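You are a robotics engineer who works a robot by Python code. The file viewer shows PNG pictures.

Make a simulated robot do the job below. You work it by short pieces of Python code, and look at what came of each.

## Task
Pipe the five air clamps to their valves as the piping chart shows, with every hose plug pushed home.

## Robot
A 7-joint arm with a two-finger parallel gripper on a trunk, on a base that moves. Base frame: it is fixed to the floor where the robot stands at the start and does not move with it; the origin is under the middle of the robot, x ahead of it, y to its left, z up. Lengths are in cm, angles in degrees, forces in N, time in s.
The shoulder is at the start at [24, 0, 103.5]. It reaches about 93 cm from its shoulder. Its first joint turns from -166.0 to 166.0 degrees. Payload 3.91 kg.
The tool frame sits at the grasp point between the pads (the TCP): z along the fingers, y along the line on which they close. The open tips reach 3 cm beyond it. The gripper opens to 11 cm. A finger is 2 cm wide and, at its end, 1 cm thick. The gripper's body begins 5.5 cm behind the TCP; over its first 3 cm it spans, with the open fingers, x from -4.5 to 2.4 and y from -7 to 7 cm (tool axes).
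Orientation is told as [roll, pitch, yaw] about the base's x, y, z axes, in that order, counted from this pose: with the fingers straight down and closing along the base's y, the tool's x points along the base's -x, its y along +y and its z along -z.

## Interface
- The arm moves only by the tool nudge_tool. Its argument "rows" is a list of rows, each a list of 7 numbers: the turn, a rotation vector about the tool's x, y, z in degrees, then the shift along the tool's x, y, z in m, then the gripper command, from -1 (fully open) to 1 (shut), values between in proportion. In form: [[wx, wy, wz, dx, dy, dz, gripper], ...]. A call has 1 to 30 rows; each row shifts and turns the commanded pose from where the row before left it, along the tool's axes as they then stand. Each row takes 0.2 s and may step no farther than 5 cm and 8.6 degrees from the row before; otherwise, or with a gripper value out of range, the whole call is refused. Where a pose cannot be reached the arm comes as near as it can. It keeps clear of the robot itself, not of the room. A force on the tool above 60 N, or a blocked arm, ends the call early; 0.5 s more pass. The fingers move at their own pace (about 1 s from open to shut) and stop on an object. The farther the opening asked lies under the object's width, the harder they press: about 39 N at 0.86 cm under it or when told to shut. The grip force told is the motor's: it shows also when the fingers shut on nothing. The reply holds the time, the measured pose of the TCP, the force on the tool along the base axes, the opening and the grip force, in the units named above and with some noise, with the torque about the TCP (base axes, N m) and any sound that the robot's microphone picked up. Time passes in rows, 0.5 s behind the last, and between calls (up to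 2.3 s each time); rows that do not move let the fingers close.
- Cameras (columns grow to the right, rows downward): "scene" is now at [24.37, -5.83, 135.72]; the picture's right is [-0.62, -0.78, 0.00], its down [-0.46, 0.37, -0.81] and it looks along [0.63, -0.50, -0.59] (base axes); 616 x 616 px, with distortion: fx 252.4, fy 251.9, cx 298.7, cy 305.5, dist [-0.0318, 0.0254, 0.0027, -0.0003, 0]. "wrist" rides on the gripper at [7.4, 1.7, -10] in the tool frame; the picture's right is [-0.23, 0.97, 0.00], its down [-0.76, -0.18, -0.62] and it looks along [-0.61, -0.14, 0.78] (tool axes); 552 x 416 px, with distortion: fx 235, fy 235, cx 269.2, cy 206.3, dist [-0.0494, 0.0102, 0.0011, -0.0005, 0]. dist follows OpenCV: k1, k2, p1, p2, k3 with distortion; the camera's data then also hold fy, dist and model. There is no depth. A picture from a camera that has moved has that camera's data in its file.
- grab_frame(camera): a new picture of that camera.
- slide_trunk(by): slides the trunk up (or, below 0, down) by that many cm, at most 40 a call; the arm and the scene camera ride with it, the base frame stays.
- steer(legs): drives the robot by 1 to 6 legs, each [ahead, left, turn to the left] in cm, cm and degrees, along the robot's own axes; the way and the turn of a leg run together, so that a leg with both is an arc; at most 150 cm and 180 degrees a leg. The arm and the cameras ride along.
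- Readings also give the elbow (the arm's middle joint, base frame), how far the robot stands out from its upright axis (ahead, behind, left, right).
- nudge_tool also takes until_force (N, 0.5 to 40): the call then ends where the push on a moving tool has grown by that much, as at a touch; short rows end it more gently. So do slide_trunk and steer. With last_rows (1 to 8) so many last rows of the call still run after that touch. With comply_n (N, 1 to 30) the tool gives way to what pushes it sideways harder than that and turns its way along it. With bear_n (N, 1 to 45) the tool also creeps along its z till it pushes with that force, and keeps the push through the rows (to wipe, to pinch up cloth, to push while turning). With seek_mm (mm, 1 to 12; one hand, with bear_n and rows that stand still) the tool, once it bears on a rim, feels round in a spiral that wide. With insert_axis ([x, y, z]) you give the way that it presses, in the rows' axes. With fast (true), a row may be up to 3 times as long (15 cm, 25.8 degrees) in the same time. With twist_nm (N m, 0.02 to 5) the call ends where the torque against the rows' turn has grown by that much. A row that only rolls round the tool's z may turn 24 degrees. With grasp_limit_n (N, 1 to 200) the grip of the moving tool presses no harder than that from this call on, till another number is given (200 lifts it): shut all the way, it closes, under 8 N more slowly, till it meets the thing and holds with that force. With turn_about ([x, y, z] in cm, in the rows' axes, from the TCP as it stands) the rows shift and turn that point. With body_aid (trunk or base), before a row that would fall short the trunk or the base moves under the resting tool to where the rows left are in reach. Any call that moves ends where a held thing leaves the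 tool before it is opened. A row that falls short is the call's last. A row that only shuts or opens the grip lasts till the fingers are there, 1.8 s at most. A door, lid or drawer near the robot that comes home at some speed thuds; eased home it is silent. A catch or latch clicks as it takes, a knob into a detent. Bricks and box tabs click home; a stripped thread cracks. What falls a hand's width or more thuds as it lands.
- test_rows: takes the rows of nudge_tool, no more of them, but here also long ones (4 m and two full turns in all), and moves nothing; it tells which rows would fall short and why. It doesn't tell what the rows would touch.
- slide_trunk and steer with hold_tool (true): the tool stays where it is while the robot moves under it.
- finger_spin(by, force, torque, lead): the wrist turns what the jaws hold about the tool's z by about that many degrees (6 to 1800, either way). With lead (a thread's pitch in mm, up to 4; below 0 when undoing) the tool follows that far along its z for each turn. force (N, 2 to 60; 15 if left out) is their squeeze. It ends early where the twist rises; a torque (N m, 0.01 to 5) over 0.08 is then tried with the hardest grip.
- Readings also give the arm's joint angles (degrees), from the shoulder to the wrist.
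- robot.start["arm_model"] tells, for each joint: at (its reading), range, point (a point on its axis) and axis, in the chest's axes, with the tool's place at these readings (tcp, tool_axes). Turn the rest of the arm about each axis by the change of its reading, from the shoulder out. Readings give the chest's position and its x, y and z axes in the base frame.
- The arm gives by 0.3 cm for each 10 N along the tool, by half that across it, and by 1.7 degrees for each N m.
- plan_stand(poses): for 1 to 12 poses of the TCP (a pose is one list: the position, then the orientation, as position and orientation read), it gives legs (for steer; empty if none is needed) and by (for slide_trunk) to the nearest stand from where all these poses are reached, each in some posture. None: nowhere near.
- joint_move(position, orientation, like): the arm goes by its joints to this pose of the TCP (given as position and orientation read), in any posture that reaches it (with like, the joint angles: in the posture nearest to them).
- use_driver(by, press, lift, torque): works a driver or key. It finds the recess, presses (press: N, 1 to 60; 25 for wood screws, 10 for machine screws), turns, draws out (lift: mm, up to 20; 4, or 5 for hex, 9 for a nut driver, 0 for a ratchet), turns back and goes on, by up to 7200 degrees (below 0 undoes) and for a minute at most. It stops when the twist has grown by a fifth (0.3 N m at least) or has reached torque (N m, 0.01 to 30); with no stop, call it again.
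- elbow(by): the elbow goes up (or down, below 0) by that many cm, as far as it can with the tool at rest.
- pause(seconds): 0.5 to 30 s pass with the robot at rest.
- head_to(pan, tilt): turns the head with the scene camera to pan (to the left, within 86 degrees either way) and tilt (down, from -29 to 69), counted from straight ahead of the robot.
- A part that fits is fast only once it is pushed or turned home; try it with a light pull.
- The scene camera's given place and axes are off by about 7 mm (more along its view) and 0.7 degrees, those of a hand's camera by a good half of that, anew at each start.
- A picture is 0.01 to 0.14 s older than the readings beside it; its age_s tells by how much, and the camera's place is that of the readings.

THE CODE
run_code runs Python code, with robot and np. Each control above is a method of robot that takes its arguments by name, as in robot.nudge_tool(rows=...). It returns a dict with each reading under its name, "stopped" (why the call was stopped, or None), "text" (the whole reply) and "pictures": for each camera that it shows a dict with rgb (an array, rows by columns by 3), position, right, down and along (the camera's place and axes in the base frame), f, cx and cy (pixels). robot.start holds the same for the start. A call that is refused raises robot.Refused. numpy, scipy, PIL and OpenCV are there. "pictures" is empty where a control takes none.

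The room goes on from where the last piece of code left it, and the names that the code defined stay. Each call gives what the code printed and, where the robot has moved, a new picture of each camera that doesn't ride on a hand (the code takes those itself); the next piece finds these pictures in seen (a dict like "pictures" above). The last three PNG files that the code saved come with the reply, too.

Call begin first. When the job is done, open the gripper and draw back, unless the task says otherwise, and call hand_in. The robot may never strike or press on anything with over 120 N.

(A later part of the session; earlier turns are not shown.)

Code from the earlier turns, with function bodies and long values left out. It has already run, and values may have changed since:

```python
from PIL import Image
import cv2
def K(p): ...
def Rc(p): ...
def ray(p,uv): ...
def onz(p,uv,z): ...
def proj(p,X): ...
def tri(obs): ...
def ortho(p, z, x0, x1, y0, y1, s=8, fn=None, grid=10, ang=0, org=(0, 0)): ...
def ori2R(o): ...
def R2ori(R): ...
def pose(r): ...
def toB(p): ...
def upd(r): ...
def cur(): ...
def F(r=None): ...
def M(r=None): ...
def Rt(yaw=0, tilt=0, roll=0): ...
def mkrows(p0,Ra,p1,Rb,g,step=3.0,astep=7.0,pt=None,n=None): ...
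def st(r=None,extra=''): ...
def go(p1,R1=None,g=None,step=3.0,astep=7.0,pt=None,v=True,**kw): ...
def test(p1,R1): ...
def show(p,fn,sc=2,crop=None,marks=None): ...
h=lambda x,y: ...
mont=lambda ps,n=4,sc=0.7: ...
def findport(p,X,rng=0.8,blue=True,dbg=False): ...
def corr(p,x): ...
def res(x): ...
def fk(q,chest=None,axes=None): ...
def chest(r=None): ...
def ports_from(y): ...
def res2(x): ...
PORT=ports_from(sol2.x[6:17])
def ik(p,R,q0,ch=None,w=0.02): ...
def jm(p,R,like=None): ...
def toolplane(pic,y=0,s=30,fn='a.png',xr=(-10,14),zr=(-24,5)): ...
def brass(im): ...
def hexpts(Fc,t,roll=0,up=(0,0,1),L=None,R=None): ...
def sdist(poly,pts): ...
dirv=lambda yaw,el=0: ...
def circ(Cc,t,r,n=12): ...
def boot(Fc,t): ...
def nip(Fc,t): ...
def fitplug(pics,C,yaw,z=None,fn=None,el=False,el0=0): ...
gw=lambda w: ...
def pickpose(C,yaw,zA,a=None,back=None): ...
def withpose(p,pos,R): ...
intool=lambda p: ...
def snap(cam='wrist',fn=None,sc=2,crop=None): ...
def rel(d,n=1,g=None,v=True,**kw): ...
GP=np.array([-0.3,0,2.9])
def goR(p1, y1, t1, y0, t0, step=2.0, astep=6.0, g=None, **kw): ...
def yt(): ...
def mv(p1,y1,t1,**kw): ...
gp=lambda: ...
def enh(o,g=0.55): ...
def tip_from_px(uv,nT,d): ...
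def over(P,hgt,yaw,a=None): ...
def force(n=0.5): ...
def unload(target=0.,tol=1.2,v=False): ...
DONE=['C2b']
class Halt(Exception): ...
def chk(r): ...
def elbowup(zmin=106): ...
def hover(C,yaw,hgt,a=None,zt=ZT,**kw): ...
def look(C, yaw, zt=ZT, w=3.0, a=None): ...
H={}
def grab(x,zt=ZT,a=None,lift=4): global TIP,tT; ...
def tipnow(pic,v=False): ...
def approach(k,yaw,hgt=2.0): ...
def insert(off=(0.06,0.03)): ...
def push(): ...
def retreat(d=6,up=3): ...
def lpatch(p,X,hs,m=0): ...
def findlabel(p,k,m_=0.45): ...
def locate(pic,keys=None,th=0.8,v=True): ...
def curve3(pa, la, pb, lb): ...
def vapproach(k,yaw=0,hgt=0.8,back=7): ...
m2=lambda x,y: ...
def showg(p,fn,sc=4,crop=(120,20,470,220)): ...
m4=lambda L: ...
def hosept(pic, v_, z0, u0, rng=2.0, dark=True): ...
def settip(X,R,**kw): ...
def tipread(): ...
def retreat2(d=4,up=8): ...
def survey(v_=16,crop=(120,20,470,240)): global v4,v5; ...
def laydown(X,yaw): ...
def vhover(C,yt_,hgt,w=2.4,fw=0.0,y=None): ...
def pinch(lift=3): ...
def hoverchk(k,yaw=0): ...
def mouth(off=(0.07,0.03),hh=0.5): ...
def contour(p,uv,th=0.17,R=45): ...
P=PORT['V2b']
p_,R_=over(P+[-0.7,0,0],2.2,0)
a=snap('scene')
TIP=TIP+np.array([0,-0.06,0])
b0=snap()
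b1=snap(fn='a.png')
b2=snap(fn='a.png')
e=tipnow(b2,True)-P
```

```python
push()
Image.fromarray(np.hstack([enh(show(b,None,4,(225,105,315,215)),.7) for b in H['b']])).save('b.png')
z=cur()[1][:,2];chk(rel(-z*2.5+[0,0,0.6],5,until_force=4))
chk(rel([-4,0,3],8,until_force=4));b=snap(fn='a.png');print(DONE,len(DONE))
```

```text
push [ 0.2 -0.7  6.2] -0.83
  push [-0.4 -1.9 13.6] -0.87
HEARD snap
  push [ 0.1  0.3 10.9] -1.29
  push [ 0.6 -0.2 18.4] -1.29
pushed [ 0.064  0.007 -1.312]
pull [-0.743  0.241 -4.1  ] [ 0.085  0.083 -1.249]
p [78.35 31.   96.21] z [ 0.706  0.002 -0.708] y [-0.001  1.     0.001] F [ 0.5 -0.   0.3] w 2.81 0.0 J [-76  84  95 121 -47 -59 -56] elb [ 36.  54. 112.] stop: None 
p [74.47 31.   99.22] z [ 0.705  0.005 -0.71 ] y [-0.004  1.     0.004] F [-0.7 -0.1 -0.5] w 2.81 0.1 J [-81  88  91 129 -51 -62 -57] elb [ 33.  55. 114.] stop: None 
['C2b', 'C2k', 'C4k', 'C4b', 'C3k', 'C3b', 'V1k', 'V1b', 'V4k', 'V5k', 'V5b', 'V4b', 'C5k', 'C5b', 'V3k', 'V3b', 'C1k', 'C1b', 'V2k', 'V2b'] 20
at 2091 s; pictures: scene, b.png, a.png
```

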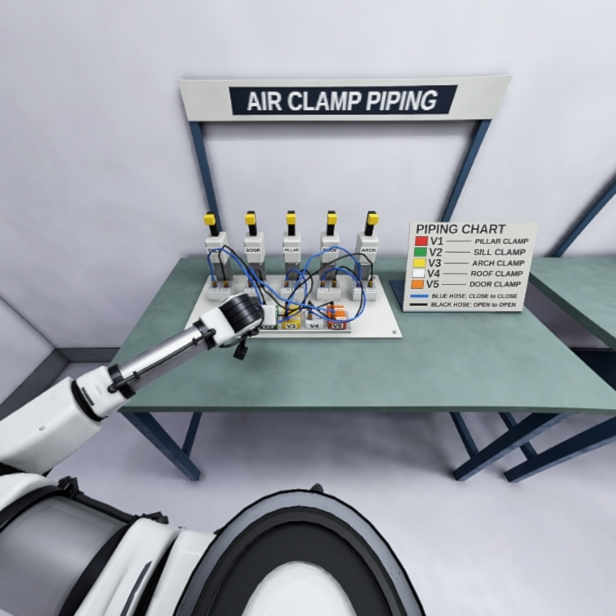

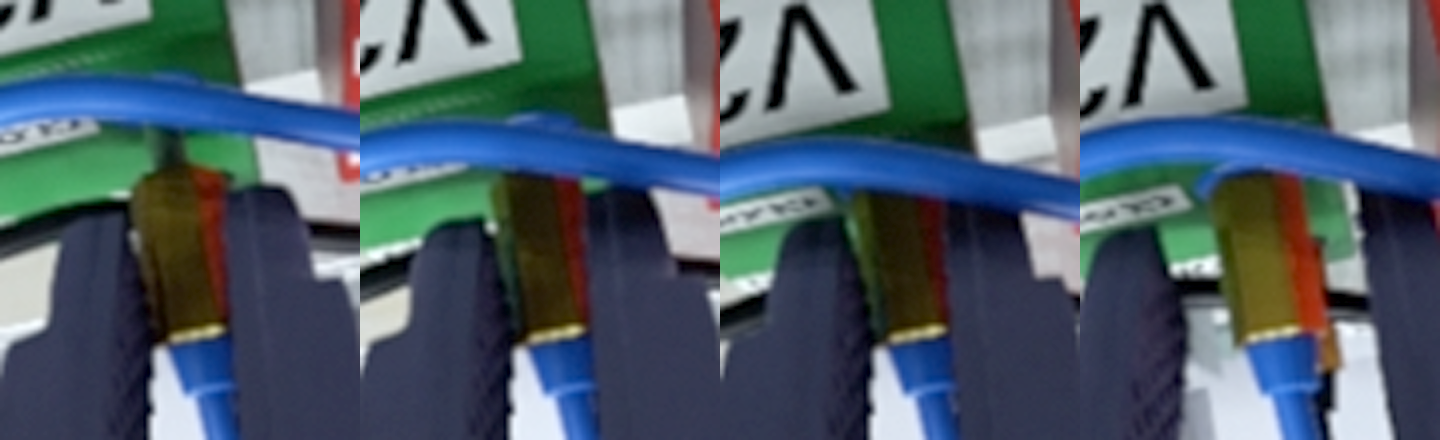

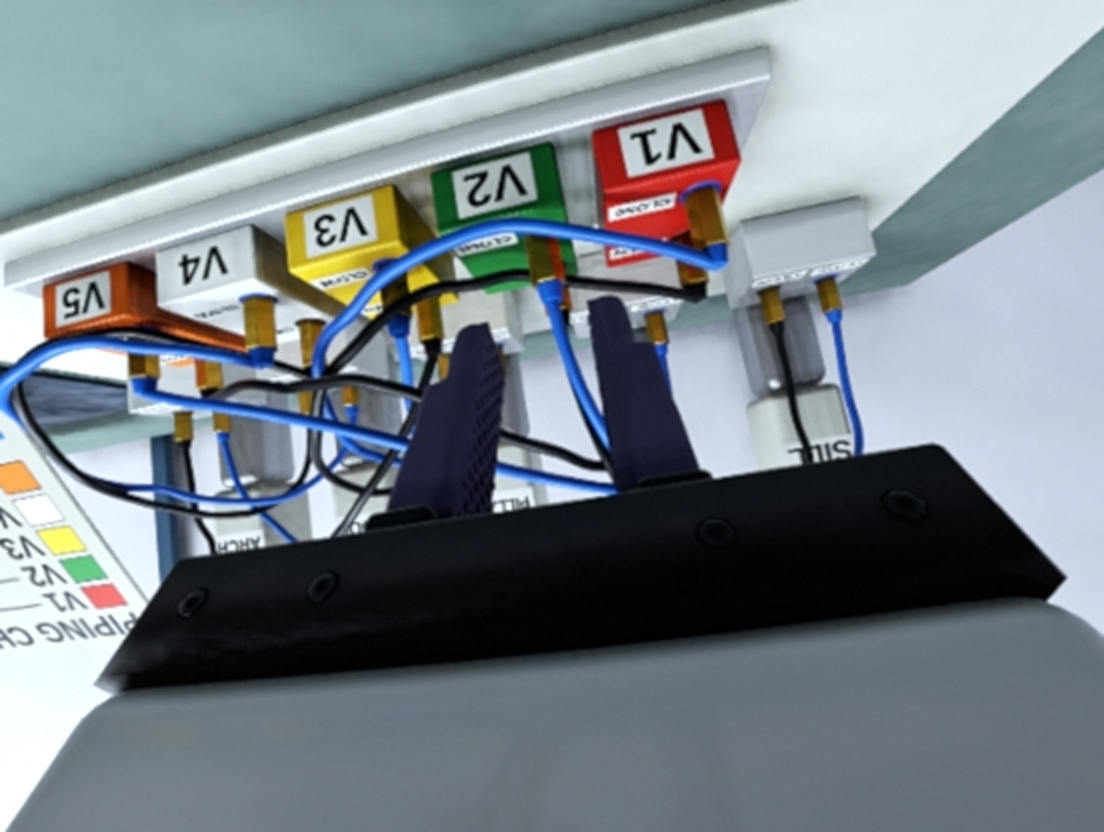

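```python
chk(rel([-2,0,4],5,until_force=4));VW={}
for v_ in (44,34,24,14,4,-4):
    chk(mv([70,v_,104],0,32,g=-1,until_force=5));upd(robot.pause(seconds=.5));VW[v_]=snap()
def tile(p,k,sc):
    P=PORT[k];c=proj(p,P+[0,0,1.5]);r=int(round(130/sc));cr=(int(c[0])-r,int(c[1])-r,int(c[0])+r,int(c[1])+r)
    o=enh(show(p,None,sc,cr,marks=proj(p,np.array([P+[-.62,0,0],P+[-.62,0,2.6]]))),.75);o=np.ascontiguousarray(cv2.resize(o[::-1,::-1],(260,260)))
    cv2.putText(o,k,(4,16),0,.55,(255,0,255),2);return o
def best(k): 
    return min(VW,key=lambda v:abs(v+1.7-PORT[k][1]+(4 if k[0]=='V' else 0)))
rows=[[tile(VW[best(f'{a}{i}{c}')],f'{a}{i}{c}',5 if a=='V' else 8) for i in range(1,6)] for a in 'CV' for c in 'bk']
Image.fromarray(np.vstack([np.hstack(r) for r in rows])).save('a.png')
```

```text
p [ 72.35  31.04 103.07] z [ 0.705  0.003 -0.71 ] y [-0.002  1.     0.002] F [-0.1  0.9 -0.1] w 2.81 0.1 J [-84  90  86 132 -57 -65 -56] elb [ 32.  56. 116.] stop: None 
p [ 68.26  43.97 106.44] z [ 0.53  -0.004 -0.848] y [ 0.004  1.    -0.001] F [ 0.3 -0.1 -0.8] w 10.96 0.0 J [-96  96  80 120 -87 -67 -27] elb [ 23.  56. 120.] stop: None err [ 0.05 -0.03  0.14]
p [ 68.15  34.04 106.33] z [ 0.533  0.004 -0.846] y [-0.004  1.     0.003] F [ 0.6 -0.2 -0.2] w 10.96 0.2 J [-88  99  80 130 -81 -68 -46] elb [ 28.  56. 122.] stop: None err [-0.06  0.04  0.03]
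p [ 68.36  23.84 106.17] z [ 0.533  0.004 -0.846] y [-0.004  1.     0.003] F [ 0.5 -0.4  0.3] w 10.96 0.1 J [-75 103  80 134 -77 -73 -65] elb [ 36.  53. 124.] stop: None err [ 0.15 -0.16 -0.13]
p [ 68.11  13.97 106.35] z [ 0.521  0.003 -0.854] y [-0.002  1.     0.003] F [-0.4 -0.8  0.6] w 10.96 0.1 J [-59 107  81 133 -77 -78 -80] elb [ 45.  48. 126.] stop: None err [-0.1  -0.03  0.05]
p [ 68.23   4.16 106.31] z [ 0.53  -0.001 -0.848] y [0.007 1.    0.003] F [ 0.1 -1.  -0.2] w 10.96 0.1 J [-41 109  85 128 -76 -82 -91] elb [ 52.  40. 127.] stop: None err [0.02 0.16 0.01]
p [ 68.17  -4.06 106.46] z [ 0.534 -0.002 -0.845] y [-0.002  1.    -0.004] F [ 0.7 -0.4 -0.3] w 10.96 0.2 J [-26 107  86 120 -74 -88 -96] elb [ 56.  32. 126.] stop: None err [-0.04 -0.06  0.16]
at 2124 s; pictures: scene, a.png
```

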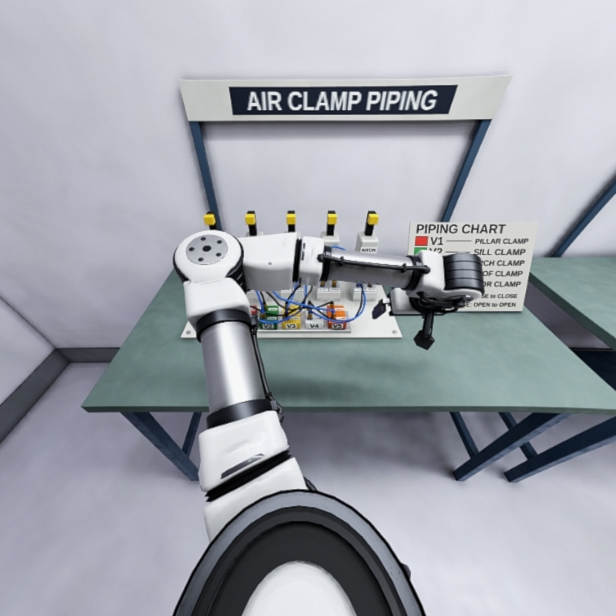

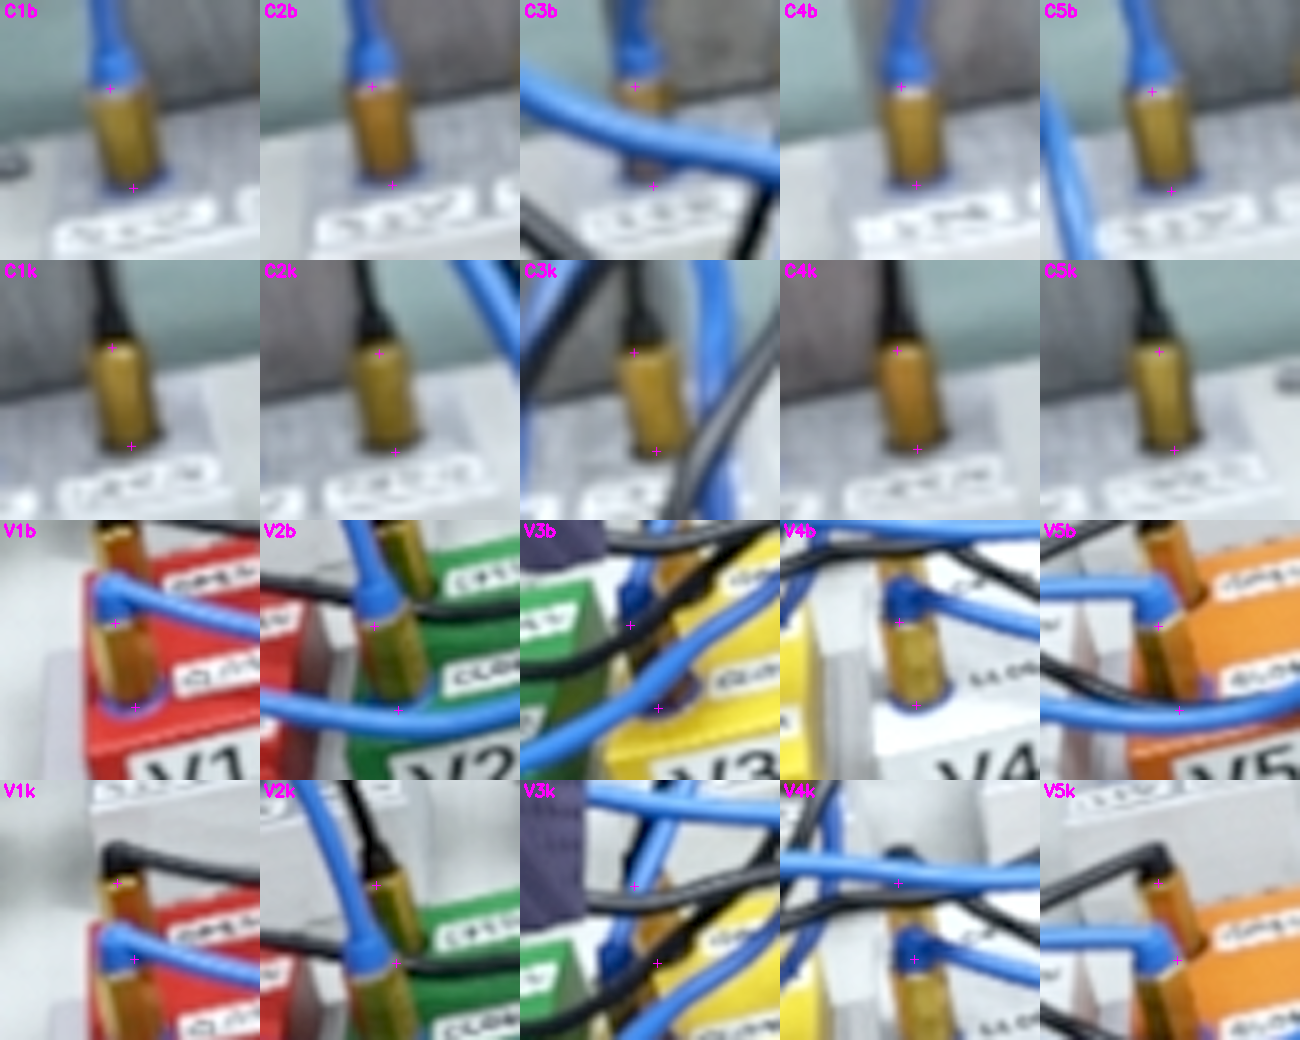

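```python
chk(mv([69,14,101],0,40,until_force=5));upd(robot.pause(seconds=.5));w1=snap()
chk(mv([71,24,99],0,42,until_force=5));upd(robot.pause(seconds=.5));w2=snap()
rows=[]
for k in('V3b','V3k','V4k','C3b'):
    r=[]
    for p in (VW[34],VW[24],VW[4],w1,w2):
        try:r.append(tile(p,k,5 if k[0]=='V' else 8))
        except Exception as ex:r.append(np.zeros((260,260,3),'u1'))
    rows.append(np.hstack(r))
Image.fromarray(np.vstack(rows)).save('a.png')
chk(mv([70,22,108],0,25,until_force=5));chk(mv([76,22,122],0,15,until_force=5));upd(robot.pause(seconds=.5));w3=snap()
Image.fromarray(np.ascontiguousarray(show(w3,None,3,(40,20,520,300))[::-1,::-1])).save('b.png')
```

```text
p [ 66.85  13.84 102.79] z [ 0.644 -0.006 -0.765] y [ 0.003  1.    -0.005] F [ 0.  -0.6 -0.5] w 10.96 0.0 J [-60 103  88 141 -59 -77 -89] elb [ 44.  48. 124.] stop: None err [-0.06 -0.16 -0.24]
p [ 68.7   24.12 101.19] z [ 0.669  0.001 -0.743] y [0.001 1.    0.003] F [-0.6 -0.2  0.7] w 10.96 0.0 J [-77 100  92 140 -54 -65 -74] elb [ 35.  54. 122.] stop: None err [-0.13  0.12  0.24]
p [ 68.64  22.11 110.45] z [ 0.426  0.002 -0.905] y [0.002 1.    0.003] F [ 0.6 -0.3 -0.4] w 10.96 0.0 J [-70 107  75 127 -91 -78 -61] elb [ 38.  51. 127.] stop: None err [ 0.14  0.11 -0.05]
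p [ 75.11  21.92 124.65] z [ 0.259 -0.002 -0.966] y [-0.004  1.    -0.003] F [-0.  -0.1  0.1] w 10.96 0.1 J [ -55  114   67   94 -106  -98  -46] elb [ 45.  45. 131.] stop: None err [ 0.15 -0.08 -0.07]
at 2149 s; pictures: scene, a.png, b.png
```

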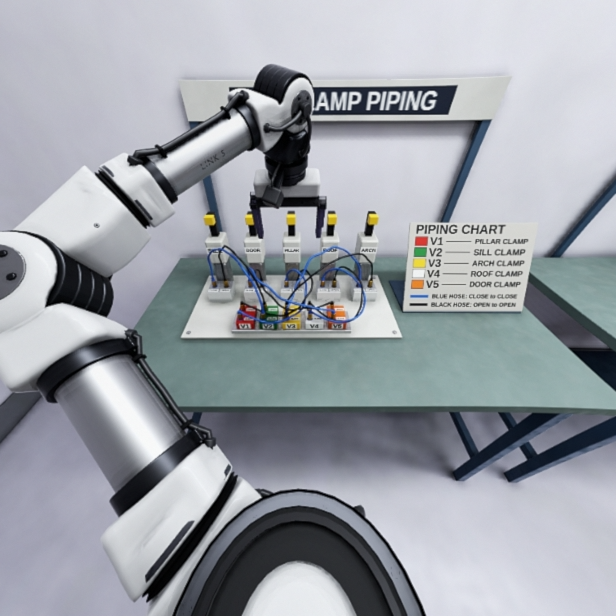

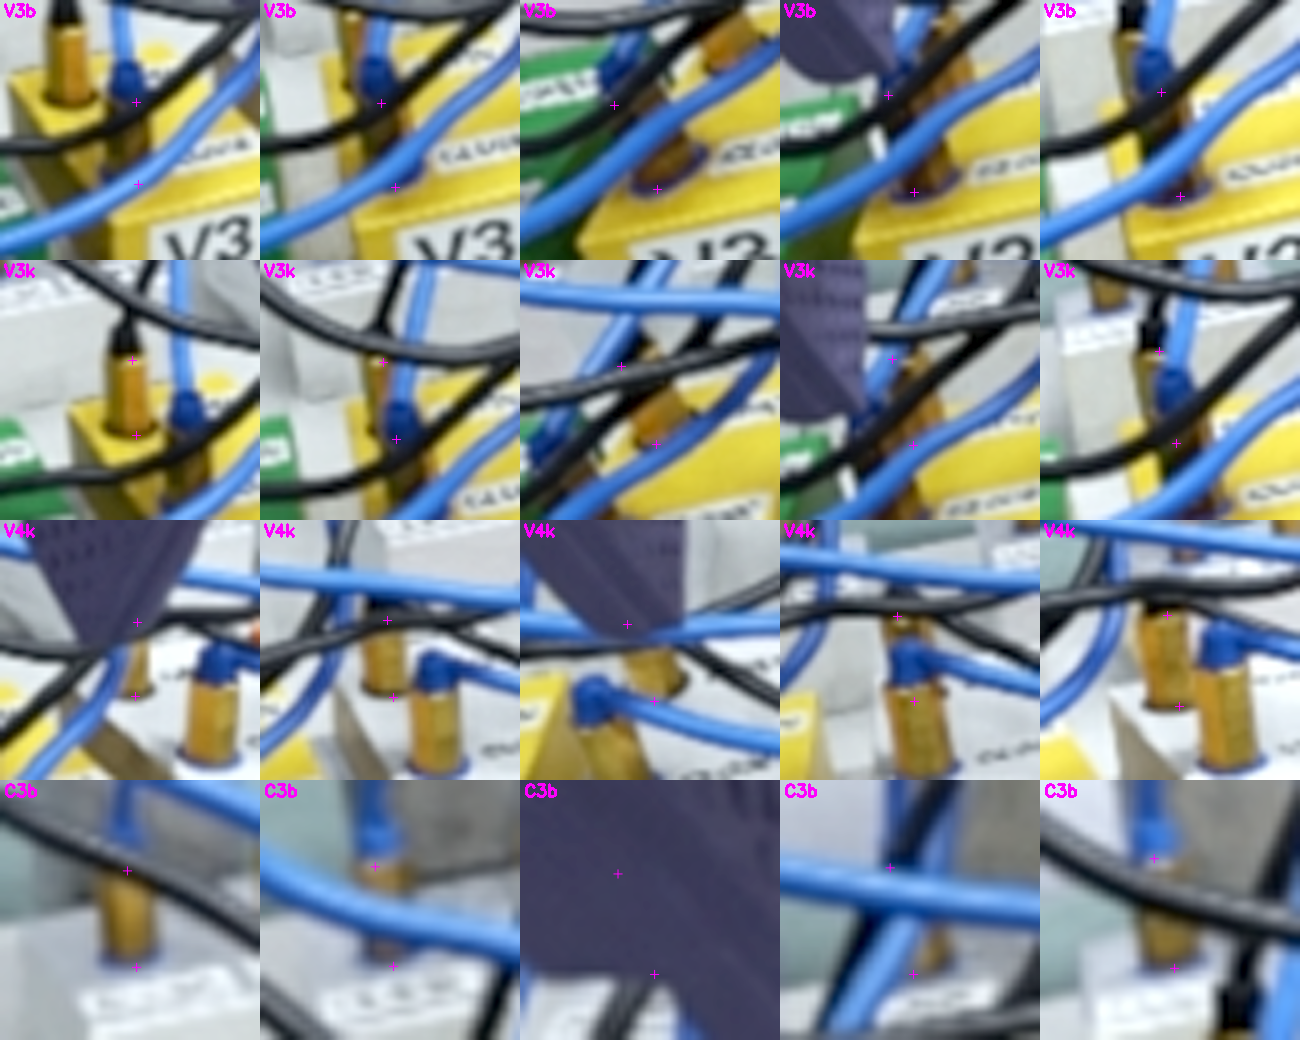

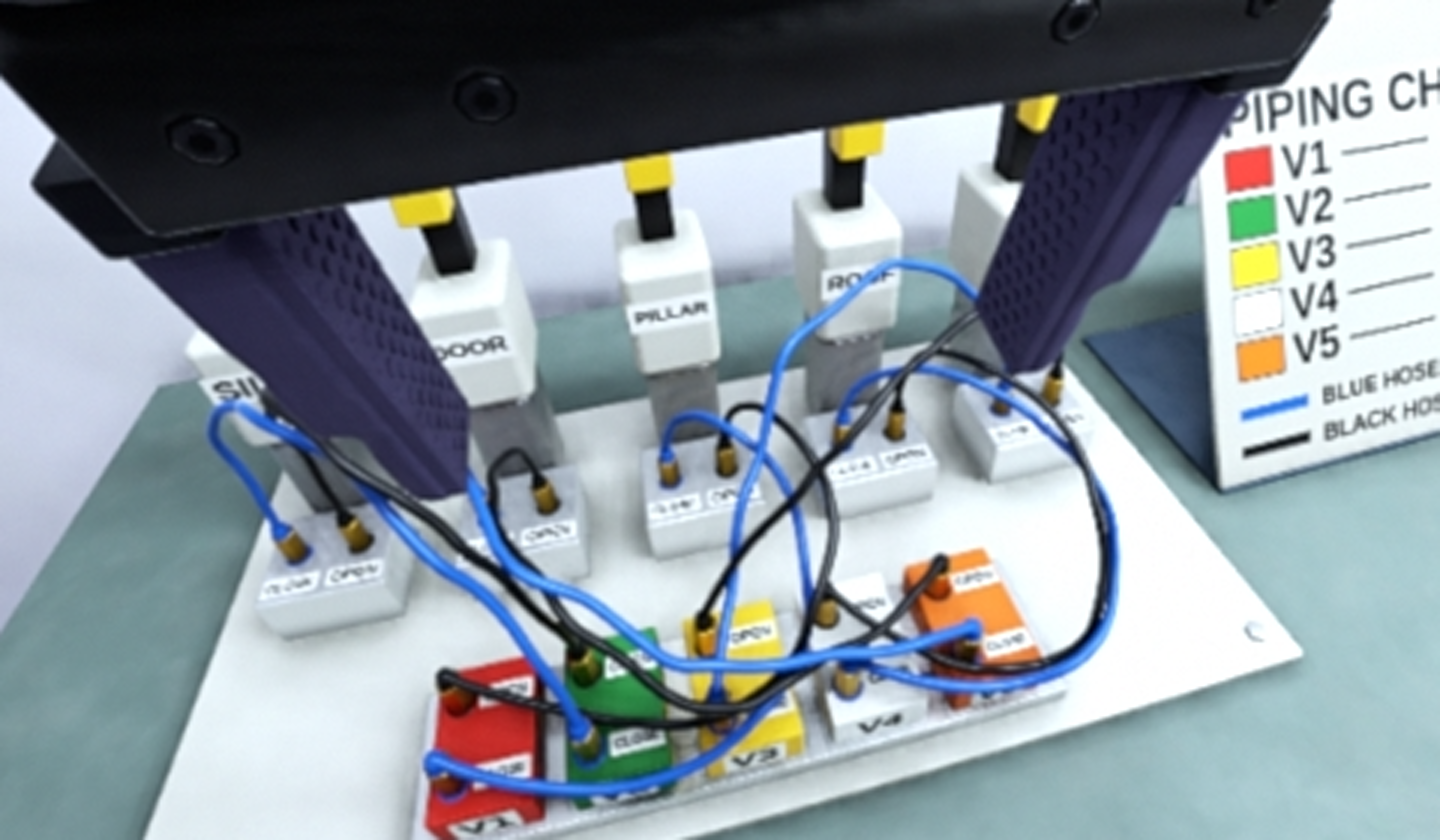

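```python
chk(mv([56,58,118],0,10,g=-1,step=2.5,until_force=6));upd(robot.pause(seconds=2));st()
a=snap('scene');show(a,'a.png',4,(160,180,550,370))
```

```text
p [ 55.18  58.17 120.97] z [ 0.168 -0.004 -0.986] y [ 0.002  1.    -0.003] F [-0.  -0.1  0.6] w 10.96 0.1 J [-104  106   66   95 -110 -102    1] elb [ 19.  54. 126.] stop: None err [-0.02  0.17  0.17]
p [ 55.18  58.17 120.95] z [ 0.168 -0.004 -0.986] y [ 0.002  1.    -0.003] F [ 0.  -0.6 -0.3] w 10.96 0.1 J [-104  106   66   95 -110 -102    1] elb [ 19.  54. 126.] stop: None
at 2167 s; pictures: scene, a.png
```

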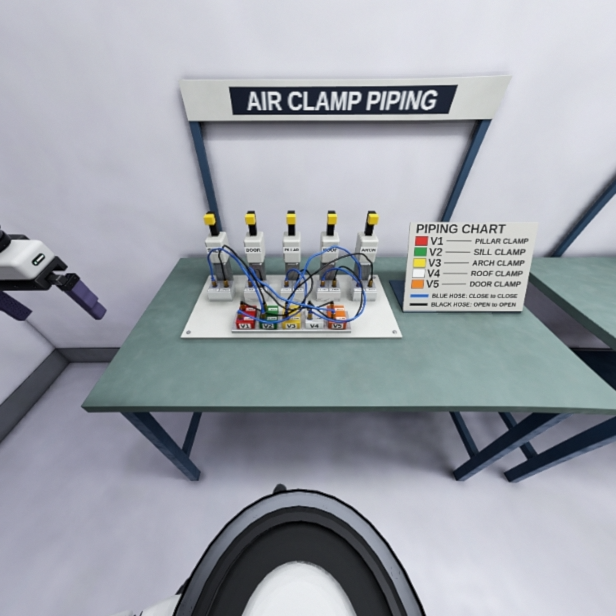

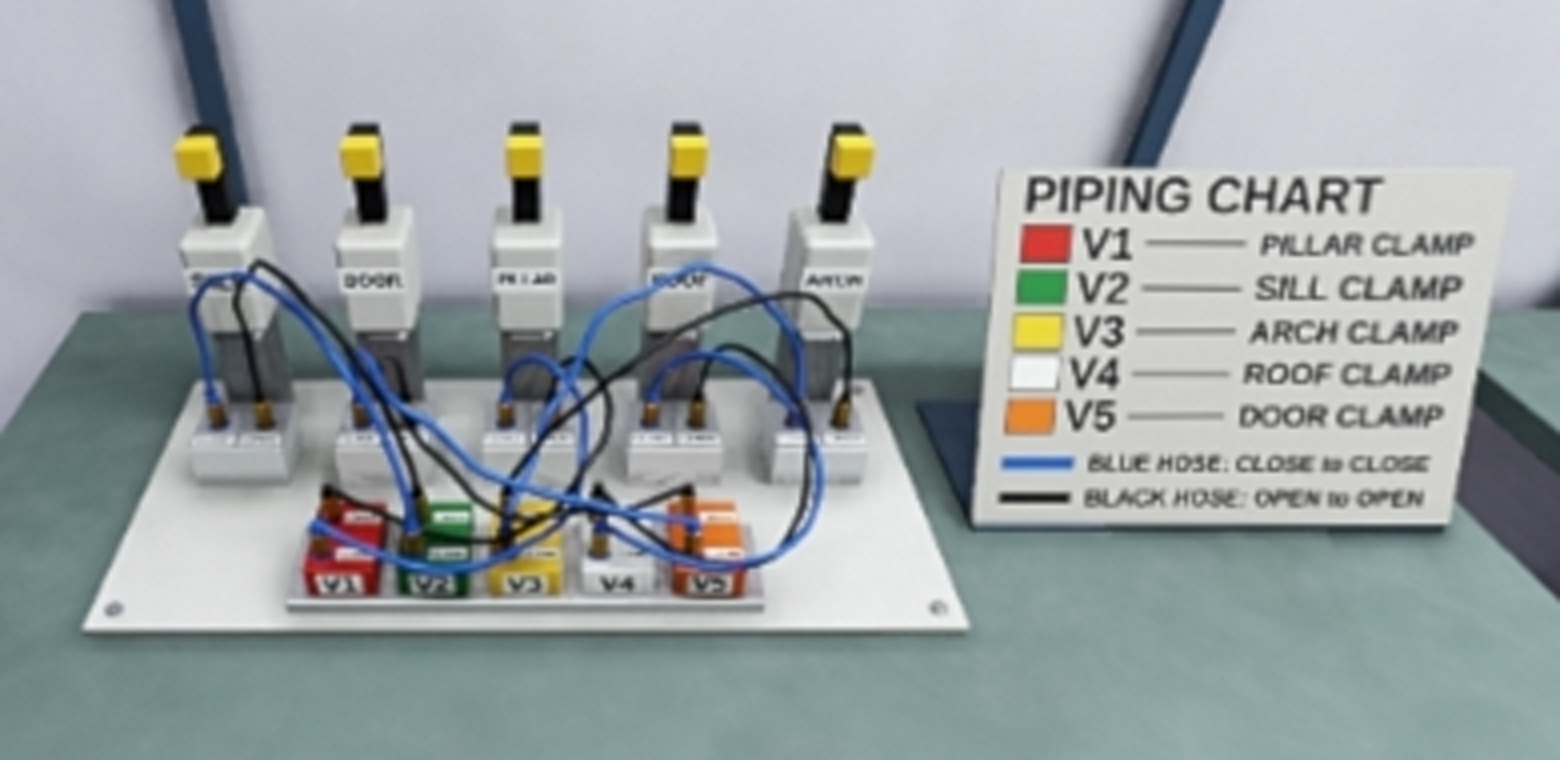

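Request:
hand_in()

```text
Handed in.
```

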